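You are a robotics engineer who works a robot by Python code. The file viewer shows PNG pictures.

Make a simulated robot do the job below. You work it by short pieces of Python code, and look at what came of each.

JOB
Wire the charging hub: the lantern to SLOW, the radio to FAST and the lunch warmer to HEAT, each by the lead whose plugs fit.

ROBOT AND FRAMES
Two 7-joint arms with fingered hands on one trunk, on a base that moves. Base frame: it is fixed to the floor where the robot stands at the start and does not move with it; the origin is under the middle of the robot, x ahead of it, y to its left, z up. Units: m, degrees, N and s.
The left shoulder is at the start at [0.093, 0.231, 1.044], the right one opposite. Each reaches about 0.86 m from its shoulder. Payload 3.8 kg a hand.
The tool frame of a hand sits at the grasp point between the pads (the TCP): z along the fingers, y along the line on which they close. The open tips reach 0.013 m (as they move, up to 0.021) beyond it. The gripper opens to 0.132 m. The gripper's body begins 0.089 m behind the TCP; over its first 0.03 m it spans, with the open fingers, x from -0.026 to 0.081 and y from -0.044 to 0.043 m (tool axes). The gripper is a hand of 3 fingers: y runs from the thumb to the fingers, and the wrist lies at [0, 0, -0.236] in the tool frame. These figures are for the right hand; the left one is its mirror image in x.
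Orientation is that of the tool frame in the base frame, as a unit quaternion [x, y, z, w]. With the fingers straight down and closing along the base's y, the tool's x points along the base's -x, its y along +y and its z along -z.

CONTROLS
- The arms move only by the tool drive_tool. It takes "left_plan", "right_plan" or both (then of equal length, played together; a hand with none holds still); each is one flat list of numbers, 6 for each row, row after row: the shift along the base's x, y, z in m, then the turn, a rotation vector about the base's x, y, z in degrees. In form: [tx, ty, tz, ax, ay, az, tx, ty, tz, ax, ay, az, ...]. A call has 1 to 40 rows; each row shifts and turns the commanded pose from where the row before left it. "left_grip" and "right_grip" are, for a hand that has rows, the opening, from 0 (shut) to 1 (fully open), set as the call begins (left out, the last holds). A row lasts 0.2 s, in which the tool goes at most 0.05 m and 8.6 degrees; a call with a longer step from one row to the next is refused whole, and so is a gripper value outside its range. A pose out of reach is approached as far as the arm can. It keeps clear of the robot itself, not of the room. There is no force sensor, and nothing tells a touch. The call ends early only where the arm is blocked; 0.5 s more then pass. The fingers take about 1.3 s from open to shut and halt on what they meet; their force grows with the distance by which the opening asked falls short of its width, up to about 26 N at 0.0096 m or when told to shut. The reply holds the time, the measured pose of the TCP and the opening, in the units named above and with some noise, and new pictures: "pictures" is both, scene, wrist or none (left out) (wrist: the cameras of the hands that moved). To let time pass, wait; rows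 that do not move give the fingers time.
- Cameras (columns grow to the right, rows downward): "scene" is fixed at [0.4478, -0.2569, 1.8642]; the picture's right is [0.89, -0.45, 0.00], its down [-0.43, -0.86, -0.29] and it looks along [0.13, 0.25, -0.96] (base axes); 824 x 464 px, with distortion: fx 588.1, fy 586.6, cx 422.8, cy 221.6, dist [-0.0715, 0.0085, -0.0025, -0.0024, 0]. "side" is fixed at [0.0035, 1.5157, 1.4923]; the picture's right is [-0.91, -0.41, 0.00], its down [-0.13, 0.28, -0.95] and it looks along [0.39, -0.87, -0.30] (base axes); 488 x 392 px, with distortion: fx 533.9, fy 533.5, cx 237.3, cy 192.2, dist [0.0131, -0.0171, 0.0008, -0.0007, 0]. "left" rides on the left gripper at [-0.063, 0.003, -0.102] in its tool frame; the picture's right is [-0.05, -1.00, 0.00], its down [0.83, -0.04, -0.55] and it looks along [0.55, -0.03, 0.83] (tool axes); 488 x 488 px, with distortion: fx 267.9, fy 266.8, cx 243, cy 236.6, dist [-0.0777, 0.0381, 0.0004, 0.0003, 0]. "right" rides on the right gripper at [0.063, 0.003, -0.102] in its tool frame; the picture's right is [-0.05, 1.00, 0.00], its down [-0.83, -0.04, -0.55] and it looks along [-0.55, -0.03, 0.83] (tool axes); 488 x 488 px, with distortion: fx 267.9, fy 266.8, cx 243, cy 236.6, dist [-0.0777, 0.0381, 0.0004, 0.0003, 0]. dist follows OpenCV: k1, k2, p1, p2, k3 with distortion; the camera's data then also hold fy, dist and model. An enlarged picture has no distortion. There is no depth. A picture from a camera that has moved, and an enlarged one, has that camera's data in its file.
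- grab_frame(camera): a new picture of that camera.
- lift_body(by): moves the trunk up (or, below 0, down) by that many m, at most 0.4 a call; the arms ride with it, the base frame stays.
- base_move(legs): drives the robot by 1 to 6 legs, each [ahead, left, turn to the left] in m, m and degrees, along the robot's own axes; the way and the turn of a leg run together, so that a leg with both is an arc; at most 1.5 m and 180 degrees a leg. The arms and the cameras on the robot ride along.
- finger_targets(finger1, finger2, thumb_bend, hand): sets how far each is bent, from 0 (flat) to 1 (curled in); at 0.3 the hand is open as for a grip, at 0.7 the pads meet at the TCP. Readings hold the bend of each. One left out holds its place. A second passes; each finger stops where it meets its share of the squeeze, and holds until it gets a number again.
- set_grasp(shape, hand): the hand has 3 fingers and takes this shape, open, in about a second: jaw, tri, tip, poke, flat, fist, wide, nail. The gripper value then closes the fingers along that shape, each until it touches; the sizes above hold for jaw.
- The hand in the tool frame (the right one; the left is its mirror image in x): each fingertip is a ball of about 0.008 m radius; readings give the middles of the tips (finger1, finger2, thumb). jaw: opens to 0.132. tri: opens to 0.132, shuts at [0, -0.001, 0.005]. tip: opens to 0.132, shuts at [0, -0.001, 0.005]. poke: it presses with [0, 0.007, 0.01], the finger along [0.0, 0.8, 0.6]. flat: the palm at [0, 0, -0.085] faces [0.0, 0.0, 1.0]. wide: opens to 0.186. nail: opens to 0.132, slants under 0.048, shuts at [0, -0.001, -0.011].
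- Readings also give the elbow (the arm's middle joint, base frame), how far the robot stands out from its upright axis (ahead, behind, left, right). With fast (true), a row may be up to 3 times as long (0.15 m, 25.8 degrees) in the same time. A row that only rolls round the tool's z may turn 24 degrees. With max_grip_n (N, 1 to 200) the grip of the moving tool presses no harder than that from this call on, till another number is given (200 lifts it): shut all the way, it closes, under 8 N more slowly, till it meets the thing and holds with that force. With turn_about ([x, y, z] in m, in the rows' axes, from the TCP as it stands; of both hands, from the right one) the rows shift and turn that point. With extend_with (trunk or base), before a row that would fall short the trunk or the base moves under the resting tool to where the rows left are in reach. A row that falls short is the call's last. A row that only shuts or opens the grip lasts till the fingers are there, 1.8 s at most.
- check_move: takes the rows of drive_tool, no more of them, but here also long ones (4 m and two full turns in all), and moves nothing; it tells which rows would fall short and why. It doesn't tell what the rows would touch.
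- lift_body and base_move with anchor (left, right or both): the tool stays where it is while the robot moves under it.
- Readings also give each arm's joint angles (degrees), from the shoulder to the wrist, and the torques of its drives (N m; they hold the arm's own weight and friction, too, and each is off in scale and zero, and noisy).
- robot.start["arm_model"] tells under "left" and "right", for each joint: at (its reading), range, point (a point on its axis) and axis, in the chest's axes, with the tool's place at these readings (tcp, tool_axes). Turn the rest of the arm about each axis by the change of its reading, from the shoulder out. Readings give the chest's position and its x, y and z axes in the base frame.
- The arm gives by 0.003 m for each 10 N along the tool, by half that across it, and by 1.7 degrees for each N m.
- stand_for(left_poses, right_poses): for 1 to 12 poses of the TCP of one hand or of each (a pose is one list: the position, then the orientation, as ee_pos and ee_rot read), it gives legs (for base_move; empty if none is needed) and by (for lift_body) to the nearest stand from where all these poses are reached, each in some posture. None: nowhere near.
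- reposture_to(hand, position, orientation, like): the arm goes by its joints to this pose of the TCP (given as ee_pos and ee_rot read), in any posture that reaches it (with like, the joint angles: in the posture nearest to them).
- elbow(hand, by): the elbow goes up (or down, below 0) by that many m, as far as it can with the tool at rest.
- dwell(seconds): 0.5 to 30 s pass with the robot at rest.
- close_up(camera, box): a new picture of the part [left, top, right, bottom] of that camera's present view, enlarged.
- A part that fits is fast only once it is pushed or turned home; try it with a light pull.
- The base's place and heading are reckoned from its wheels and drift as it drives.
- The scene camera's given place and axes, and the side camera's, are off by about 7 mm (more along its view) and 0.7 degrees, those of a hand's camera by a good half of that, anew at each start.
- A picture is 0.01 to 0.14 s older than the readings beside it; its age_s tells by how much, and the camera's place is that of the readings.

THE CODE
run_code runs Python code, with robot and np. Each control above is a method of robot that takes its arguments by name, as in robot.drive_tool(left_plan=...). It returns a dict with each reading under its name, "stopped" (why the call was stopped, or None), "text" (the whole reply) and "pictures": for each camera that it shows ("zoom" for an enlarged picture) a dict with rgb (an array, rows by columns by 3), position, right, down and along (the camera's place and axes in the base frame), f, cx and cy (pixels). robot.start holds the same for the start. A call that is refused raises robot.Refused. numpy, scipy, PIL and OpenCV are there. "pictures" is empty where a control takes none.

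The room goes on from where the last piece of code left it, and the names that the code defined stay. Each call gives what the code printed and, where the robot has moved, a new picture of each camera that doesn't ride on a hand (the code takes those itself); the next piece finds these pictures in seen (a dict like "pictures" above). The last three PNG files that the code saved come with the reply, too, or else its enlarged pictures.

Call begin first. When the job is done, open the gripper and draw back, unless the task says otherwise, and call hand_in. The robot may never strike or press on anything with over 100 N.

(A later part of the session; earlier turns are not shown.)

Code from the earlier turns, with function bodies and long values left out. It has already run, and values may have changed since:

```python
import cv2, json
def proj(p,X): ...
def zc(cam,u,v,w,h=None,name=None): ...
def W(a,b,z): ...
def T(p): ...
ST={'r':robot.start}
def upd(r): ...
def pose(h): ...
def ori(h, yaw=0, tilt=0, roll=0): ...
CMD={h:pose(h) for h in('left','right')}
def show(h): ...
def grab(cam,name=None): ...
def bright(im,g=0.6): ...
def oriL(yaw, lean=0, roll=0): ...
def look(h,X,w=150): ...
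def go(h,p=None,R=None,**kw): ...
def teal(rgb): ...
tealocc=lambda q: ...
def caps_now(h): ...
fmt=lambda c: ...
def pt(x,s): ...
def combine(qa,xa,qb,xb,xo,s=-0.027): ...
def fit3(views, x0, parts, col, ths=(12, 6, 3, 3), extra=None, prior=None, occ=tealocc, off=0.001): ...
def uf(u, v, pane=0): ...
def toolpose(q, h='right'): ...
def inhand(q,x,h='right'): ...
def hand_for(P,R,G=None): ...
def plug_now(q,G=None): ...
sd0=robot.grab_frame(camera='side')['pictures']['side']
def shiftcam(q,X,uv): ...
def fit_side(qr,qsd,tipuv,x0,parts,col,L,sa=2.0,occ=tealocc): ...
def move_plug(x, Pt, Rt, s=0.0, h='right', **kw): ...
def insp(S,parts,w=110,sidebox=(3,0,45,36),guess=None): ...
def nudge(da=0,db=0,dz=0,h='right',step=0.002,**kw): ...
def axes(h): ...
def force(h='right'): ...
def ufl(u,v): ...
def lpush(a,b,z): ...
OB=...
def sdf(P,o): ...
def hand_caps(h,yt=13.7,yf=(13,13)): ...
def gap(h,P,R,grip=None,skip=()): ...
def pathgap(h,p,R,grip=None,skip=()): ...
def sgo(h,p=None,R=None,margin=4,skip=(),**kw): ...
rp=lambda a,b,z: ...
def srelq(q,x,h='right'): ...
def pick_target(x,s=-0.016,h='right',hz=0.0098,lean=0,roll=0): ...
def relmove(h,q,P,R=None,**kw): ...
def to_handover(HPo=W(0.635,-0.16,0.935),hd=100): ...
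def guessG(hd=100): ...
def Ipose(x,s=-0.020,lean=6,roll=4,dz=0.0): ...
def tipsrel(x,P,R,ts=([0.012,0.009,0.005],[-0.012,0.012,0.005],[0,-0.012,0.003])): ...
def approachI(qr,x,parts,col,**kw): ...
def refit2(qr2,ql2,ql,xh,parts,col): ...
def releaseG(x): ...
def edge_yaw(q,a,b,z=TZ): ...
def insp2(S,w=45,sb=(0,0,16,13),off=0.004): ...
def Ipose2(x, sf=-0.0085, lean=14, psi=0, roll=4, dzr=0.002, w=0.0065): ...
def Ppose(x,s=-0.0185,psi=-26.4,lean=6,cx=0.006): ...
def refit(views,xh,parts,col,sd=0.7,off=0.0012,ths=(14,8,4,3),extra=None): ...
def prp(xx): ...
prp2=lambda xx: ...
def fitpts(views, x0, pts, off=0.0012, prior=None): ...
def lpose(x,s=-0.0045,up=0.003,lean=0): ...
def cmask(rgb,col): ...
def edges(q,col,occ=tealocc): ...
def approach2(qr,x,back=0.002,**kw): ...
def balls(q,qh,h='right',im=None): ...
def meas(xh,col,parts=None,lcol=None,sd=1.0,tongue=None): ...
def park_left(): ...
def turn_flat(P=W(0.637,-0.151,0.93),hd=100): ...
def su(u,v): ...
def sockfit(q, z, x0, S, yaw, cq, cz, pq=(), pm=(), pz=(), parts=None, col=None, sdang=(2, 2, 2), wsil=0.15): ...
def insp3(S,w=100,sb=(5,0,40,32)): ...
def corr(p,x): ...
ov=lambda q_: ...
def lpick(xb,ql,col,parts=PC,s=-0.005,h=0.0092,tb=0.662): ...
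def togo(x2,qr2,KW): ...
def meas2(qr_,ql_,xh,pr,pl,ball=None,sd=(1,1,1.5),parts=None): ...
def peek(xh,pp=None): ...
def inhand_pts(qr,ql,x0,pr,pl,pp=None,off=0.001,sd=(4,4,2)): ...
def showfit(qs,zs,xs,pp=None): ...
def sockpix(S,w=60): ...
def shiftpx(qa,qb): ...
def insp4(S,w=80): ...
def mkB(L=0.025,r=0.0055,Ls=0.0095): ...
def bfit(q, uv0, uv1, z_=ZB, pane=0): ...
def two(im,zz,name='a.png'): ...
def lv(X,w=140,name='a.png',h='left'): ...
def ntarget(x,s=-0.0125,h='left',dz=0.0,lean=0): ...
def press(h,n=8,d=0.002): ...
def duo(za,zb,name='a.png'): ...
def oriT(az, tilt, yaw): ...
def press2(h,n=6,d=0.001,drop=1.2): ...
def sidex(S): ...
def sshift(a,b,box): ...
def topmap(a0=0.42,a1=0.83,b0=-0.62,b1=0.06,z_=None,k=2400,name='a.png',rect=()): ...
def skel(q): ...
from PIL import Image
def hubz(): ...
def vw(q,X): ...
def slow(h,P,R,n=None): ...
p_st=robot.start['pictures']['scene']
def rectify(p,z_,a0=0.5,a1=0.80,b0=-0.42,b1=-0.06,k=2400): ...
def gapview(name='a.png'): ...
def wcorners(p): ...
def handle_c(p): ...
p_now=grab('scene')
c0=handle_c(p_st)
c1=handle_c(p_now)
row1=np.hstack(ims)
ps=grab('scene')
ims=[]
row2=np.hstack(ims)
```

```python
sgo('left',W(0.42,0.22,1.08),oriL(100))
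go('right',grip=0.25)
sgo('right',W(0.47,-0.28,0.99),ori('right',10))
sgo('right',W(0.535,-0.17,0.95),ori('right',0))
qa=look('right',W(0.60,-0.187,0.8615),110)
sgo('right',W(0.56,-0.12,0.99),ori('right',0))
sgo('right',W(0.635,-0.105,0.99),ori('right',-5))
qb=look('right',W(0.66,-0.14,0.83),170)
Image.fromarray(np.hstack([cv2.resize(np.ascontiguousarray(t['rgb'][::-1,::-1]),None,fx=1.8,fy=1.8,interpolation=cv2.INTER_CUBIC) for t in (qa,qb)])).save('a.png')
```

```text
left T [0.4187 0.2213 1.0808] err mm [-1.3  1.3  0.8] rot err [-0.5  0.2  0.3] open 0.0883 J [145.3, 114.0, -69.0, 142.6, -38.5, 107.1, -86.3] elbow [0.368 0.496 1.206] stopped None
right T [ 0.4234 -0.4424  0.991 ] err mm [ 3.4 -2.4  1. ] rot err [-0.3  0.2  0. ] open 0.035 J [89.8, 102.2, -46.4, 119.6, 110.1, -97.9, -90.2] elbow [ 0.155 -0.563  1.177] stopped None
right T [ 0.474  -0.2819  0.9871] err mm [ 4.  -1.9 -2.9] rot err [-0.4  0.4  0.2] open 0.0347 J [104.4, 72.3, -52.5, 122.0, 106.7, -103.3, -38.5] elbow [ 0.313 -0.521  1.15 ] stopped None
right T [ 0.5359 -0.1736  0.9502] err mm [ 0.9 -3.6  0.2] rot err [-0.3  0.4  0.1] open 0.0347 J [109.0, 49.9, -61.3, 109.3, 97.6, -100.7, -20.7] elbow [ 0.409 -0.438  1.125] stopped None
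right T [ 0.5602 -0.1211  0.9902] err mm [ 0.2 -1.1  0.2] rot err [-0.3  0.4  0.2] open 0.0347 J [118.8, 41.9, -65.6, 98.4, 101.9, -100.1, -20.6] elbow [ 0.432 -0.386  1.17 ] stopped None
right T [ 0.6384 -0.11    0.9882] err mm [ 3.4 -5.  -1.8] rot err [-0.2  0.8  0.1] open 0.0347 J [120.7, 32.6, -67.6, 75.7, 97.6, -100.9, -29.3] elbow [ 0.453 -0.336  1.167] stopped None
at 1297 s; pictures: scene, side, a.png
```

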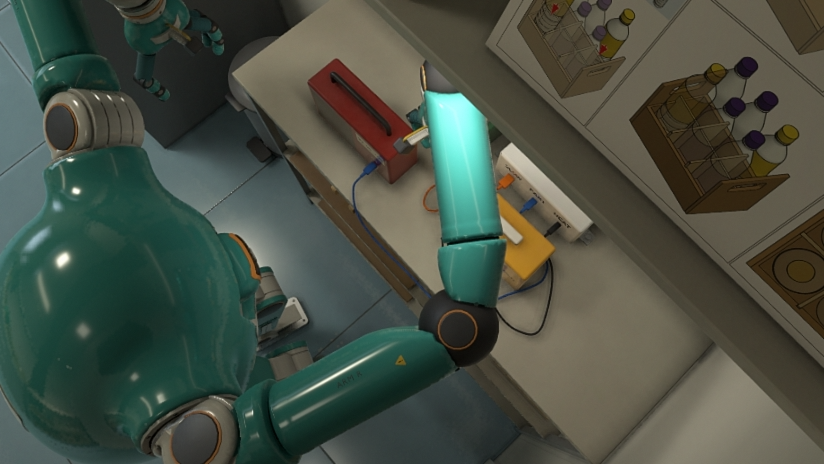

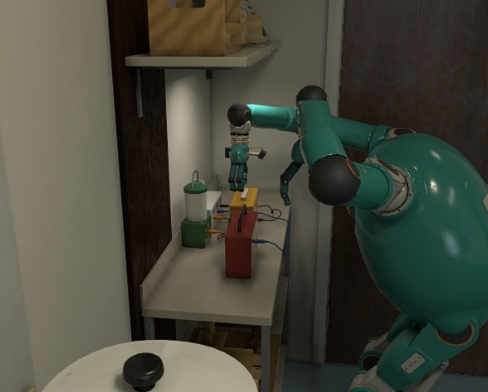

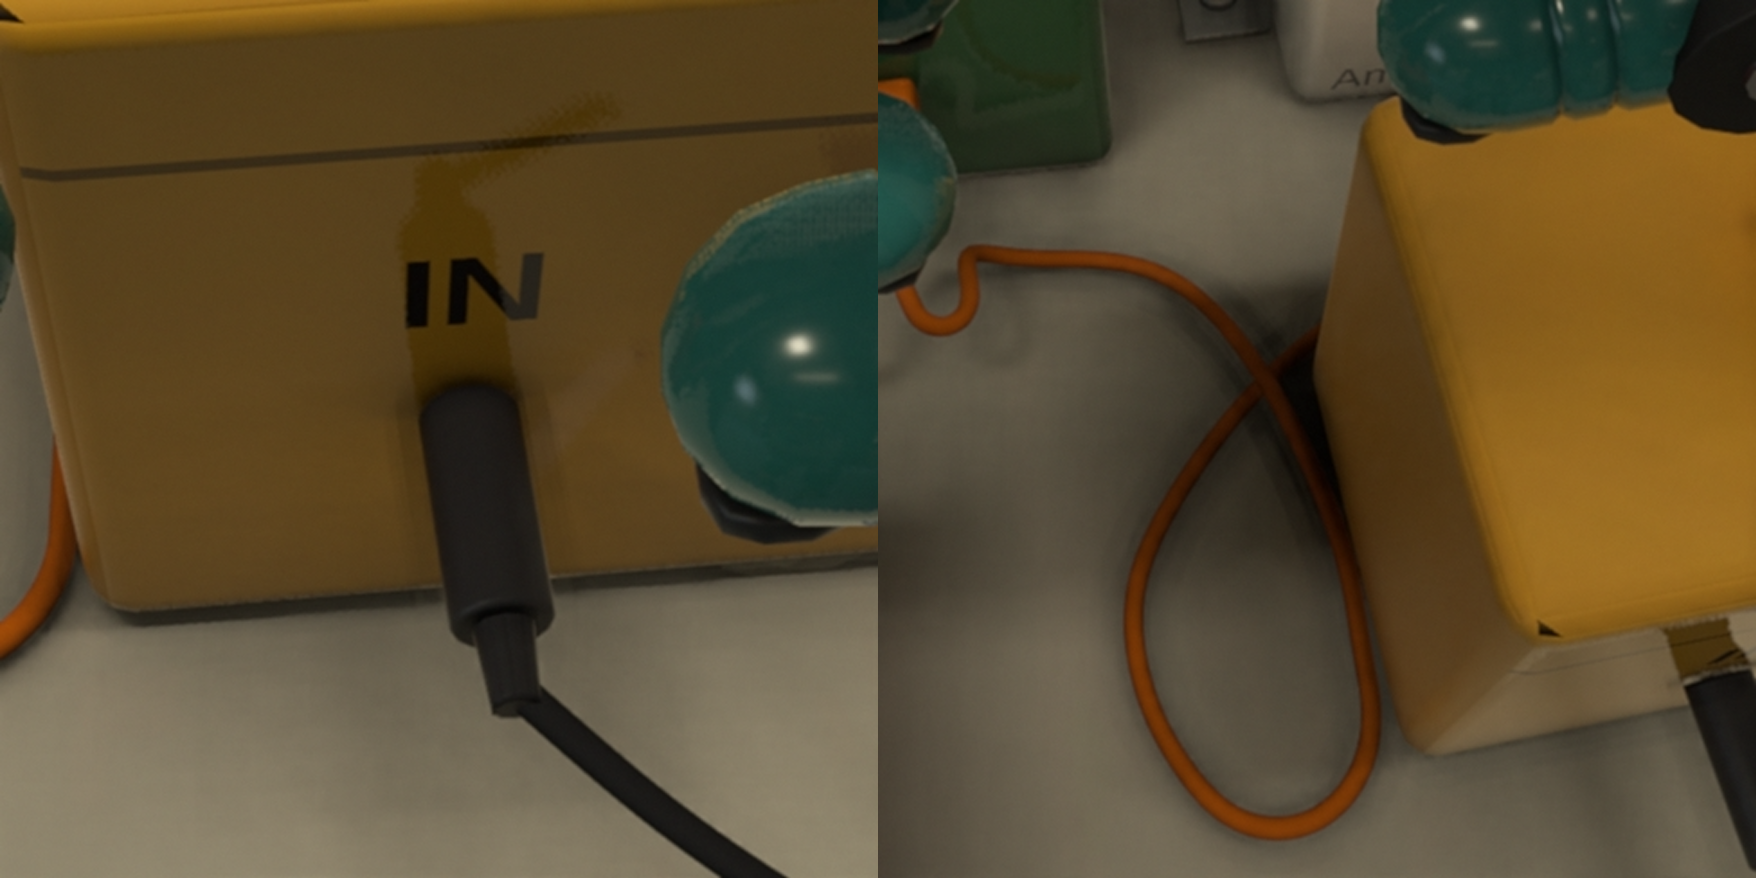

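```python
sgo('right',W(0.54,-0.16,1.02),ori('right',0))
sgo('right',W(0.42,-0.33,1.03),ori('right',20))
sgo('right',W(0.39,-0.40,1.03),ori('right',30))
upd(robot.set_grasp(shape='jaw',hand='right'))
go('right',grip=1.0,max_grip_n=200)
go('left',grip=1.0)
pA=grab('scene'); cA=handle_c(pA)
upd(robot.dwell(seconds=20))
pB=grab('scene'); cB=handle_c(pB)
print(cA,cB,'from start',np.linalg.norm(cB[0]-c0[0]))
topmap(name='a.png',b1=0.2,b0=-0.5)
show('left'); show('right')
```

```text
right T [ 0.5426 -0.1632  1.0199] err mm [ 2.6 -3.2 -0.1] rot err [-0.2 -0.   0.3] open 0.0347 J [122.3, 50.6, -66.1, 103.1, 107.4, -100.4, -22.8] elbow [ 0.405 -0.419  1.196] stopped None
right T [ 0.4213 -0.3322  1.0303] err mm [ 1.3 -2.2  0.3] rot err [0.1 0.3 0.2] open 0.0347 J [108.8, 88.7, -52.8, 126.6, 116.8, -102.5, -56.6] elbow [ 0.232 -0.547  1.188] stopped None
right T [ 0.3928 -0.401   1.0304] err mm [ 2.8 -1.   0.4] rot err [-0.5  0.4  0. ] open 0.0347 J [101.7, 103.4, -50.1, 126.1, 117.3, -101.3, -82.0] elbow [ 0.149 -0.558  1.196] stopped None
right T [ 0.3925 -0.4009  1.0305] err mm [ 2.5 -0.9  0.5] rot err [-0.5  0.4  0. ] open 0.1319 J [101.8, 103.3, -50.1, 126.1, 117.3, -101.4, -81.8] elbow [ 0.149 -0.558  1.196] stopped None
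left T [0.4189 0.2209 1.0805] err mm [-1.1  0.9  0.5] rot err [-0.5  0.3  0.3] open 0.132 J [149.6, 113.9, -74.9, 143.1, -39.7, 106.7, -86.2] elbow [0.371 0.495 1.208] stopped None
(array([ 0.6449, -0.2381]), 2.1211013793945312, 0.09720186233520507, 0.015313572883605957) (array([ 0.6449, -0.2381]), 2.1369094848632812, 0.09717119216918946, 0.015297190348307291) from start 0.04225749105638043
left T [0.4189 0.2209 1.0805] err mm [-1.1  0.9  0.5] rot err [-0.5  0.3  0.3] open 0.132 J [149.6, 113.9, -74.9, 143.1, -39.7, 106.7, -86.2] elbow [0.371 0.495 1.208] stopped None
right T [ 0.3924 -0.4008  1.0305] err mm [ 2.4 -0.8  0.5] rot err [-0.5  0.3 -0.1] open 0.132 J [101.8, 103.3, -50.1, 126.1, 117.3, -101.4, -81.8] elbow [ 0.149 -0.558  1.196] stopped None
at 1323 s; pictures: scene, side, a.png
```

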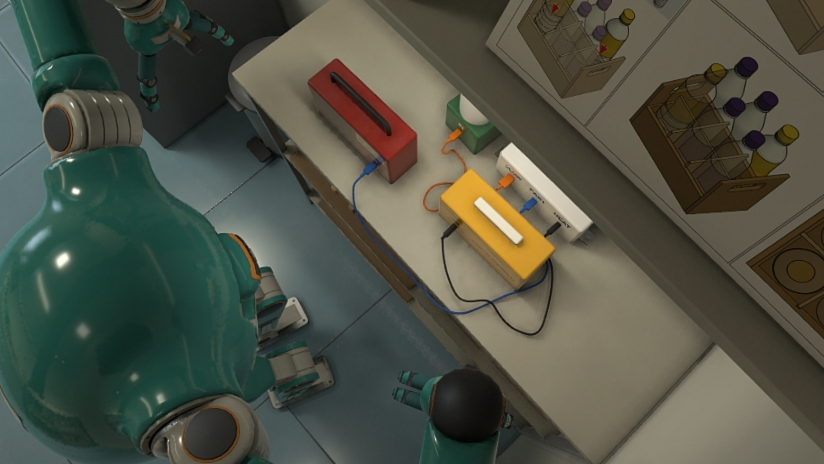

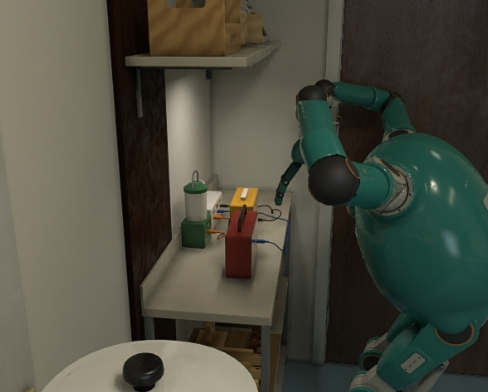

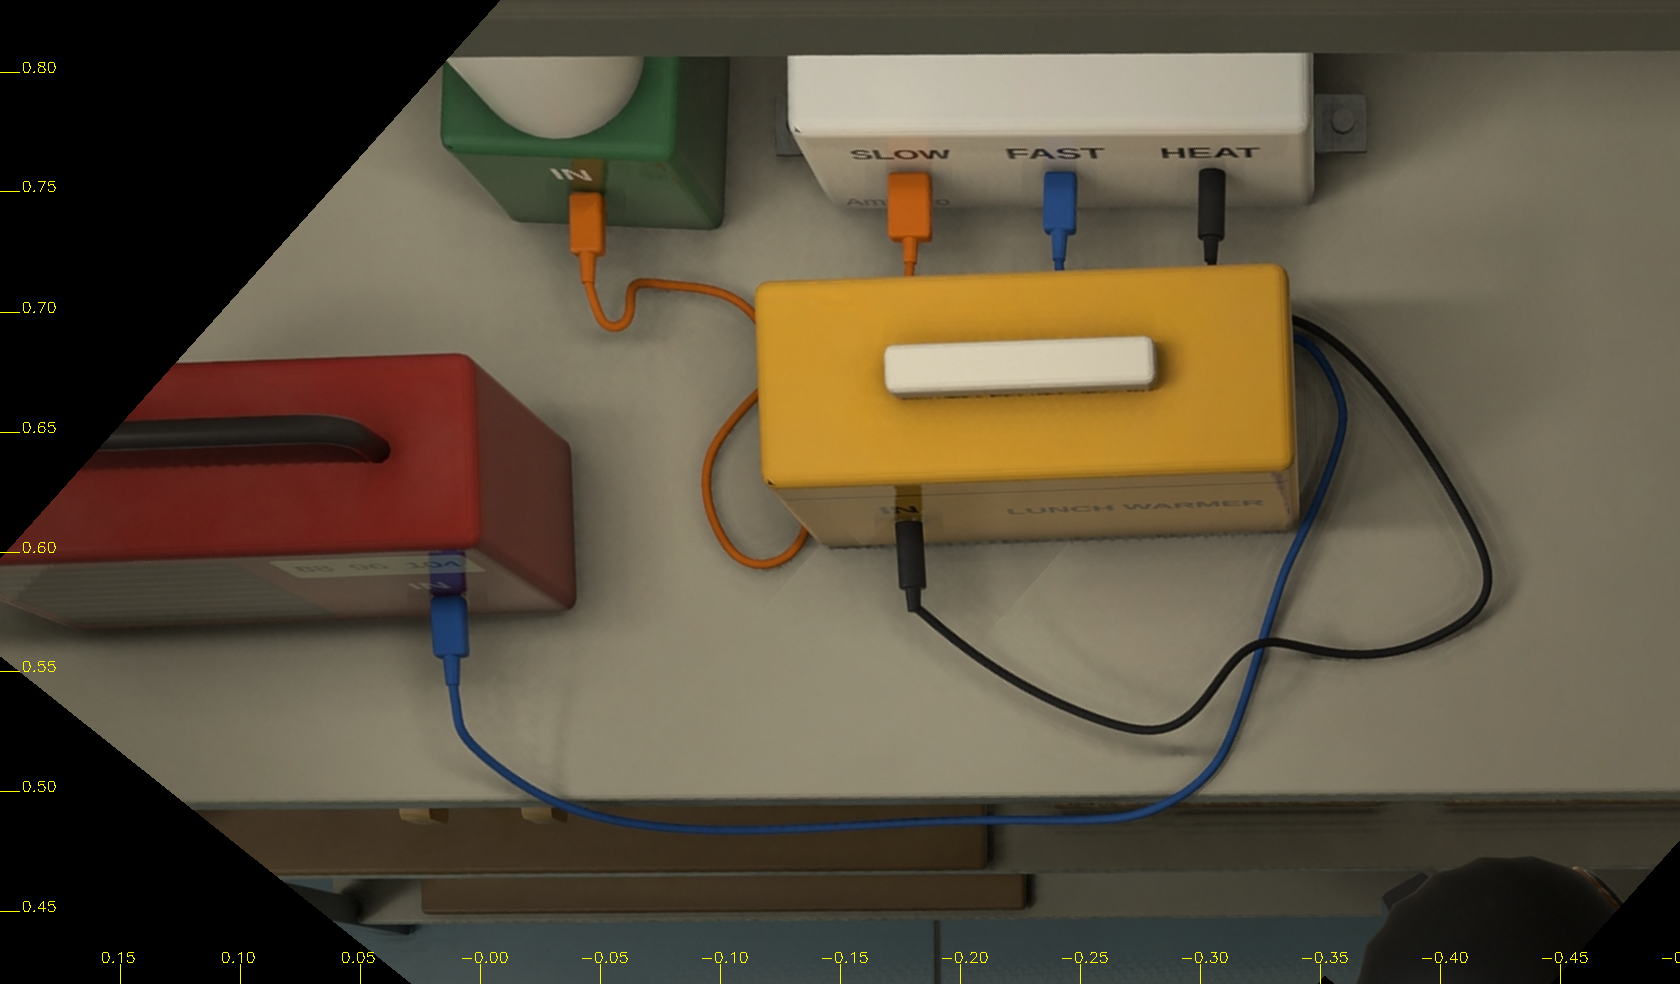

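Request:
hand_in()

```text
Handed in.
```

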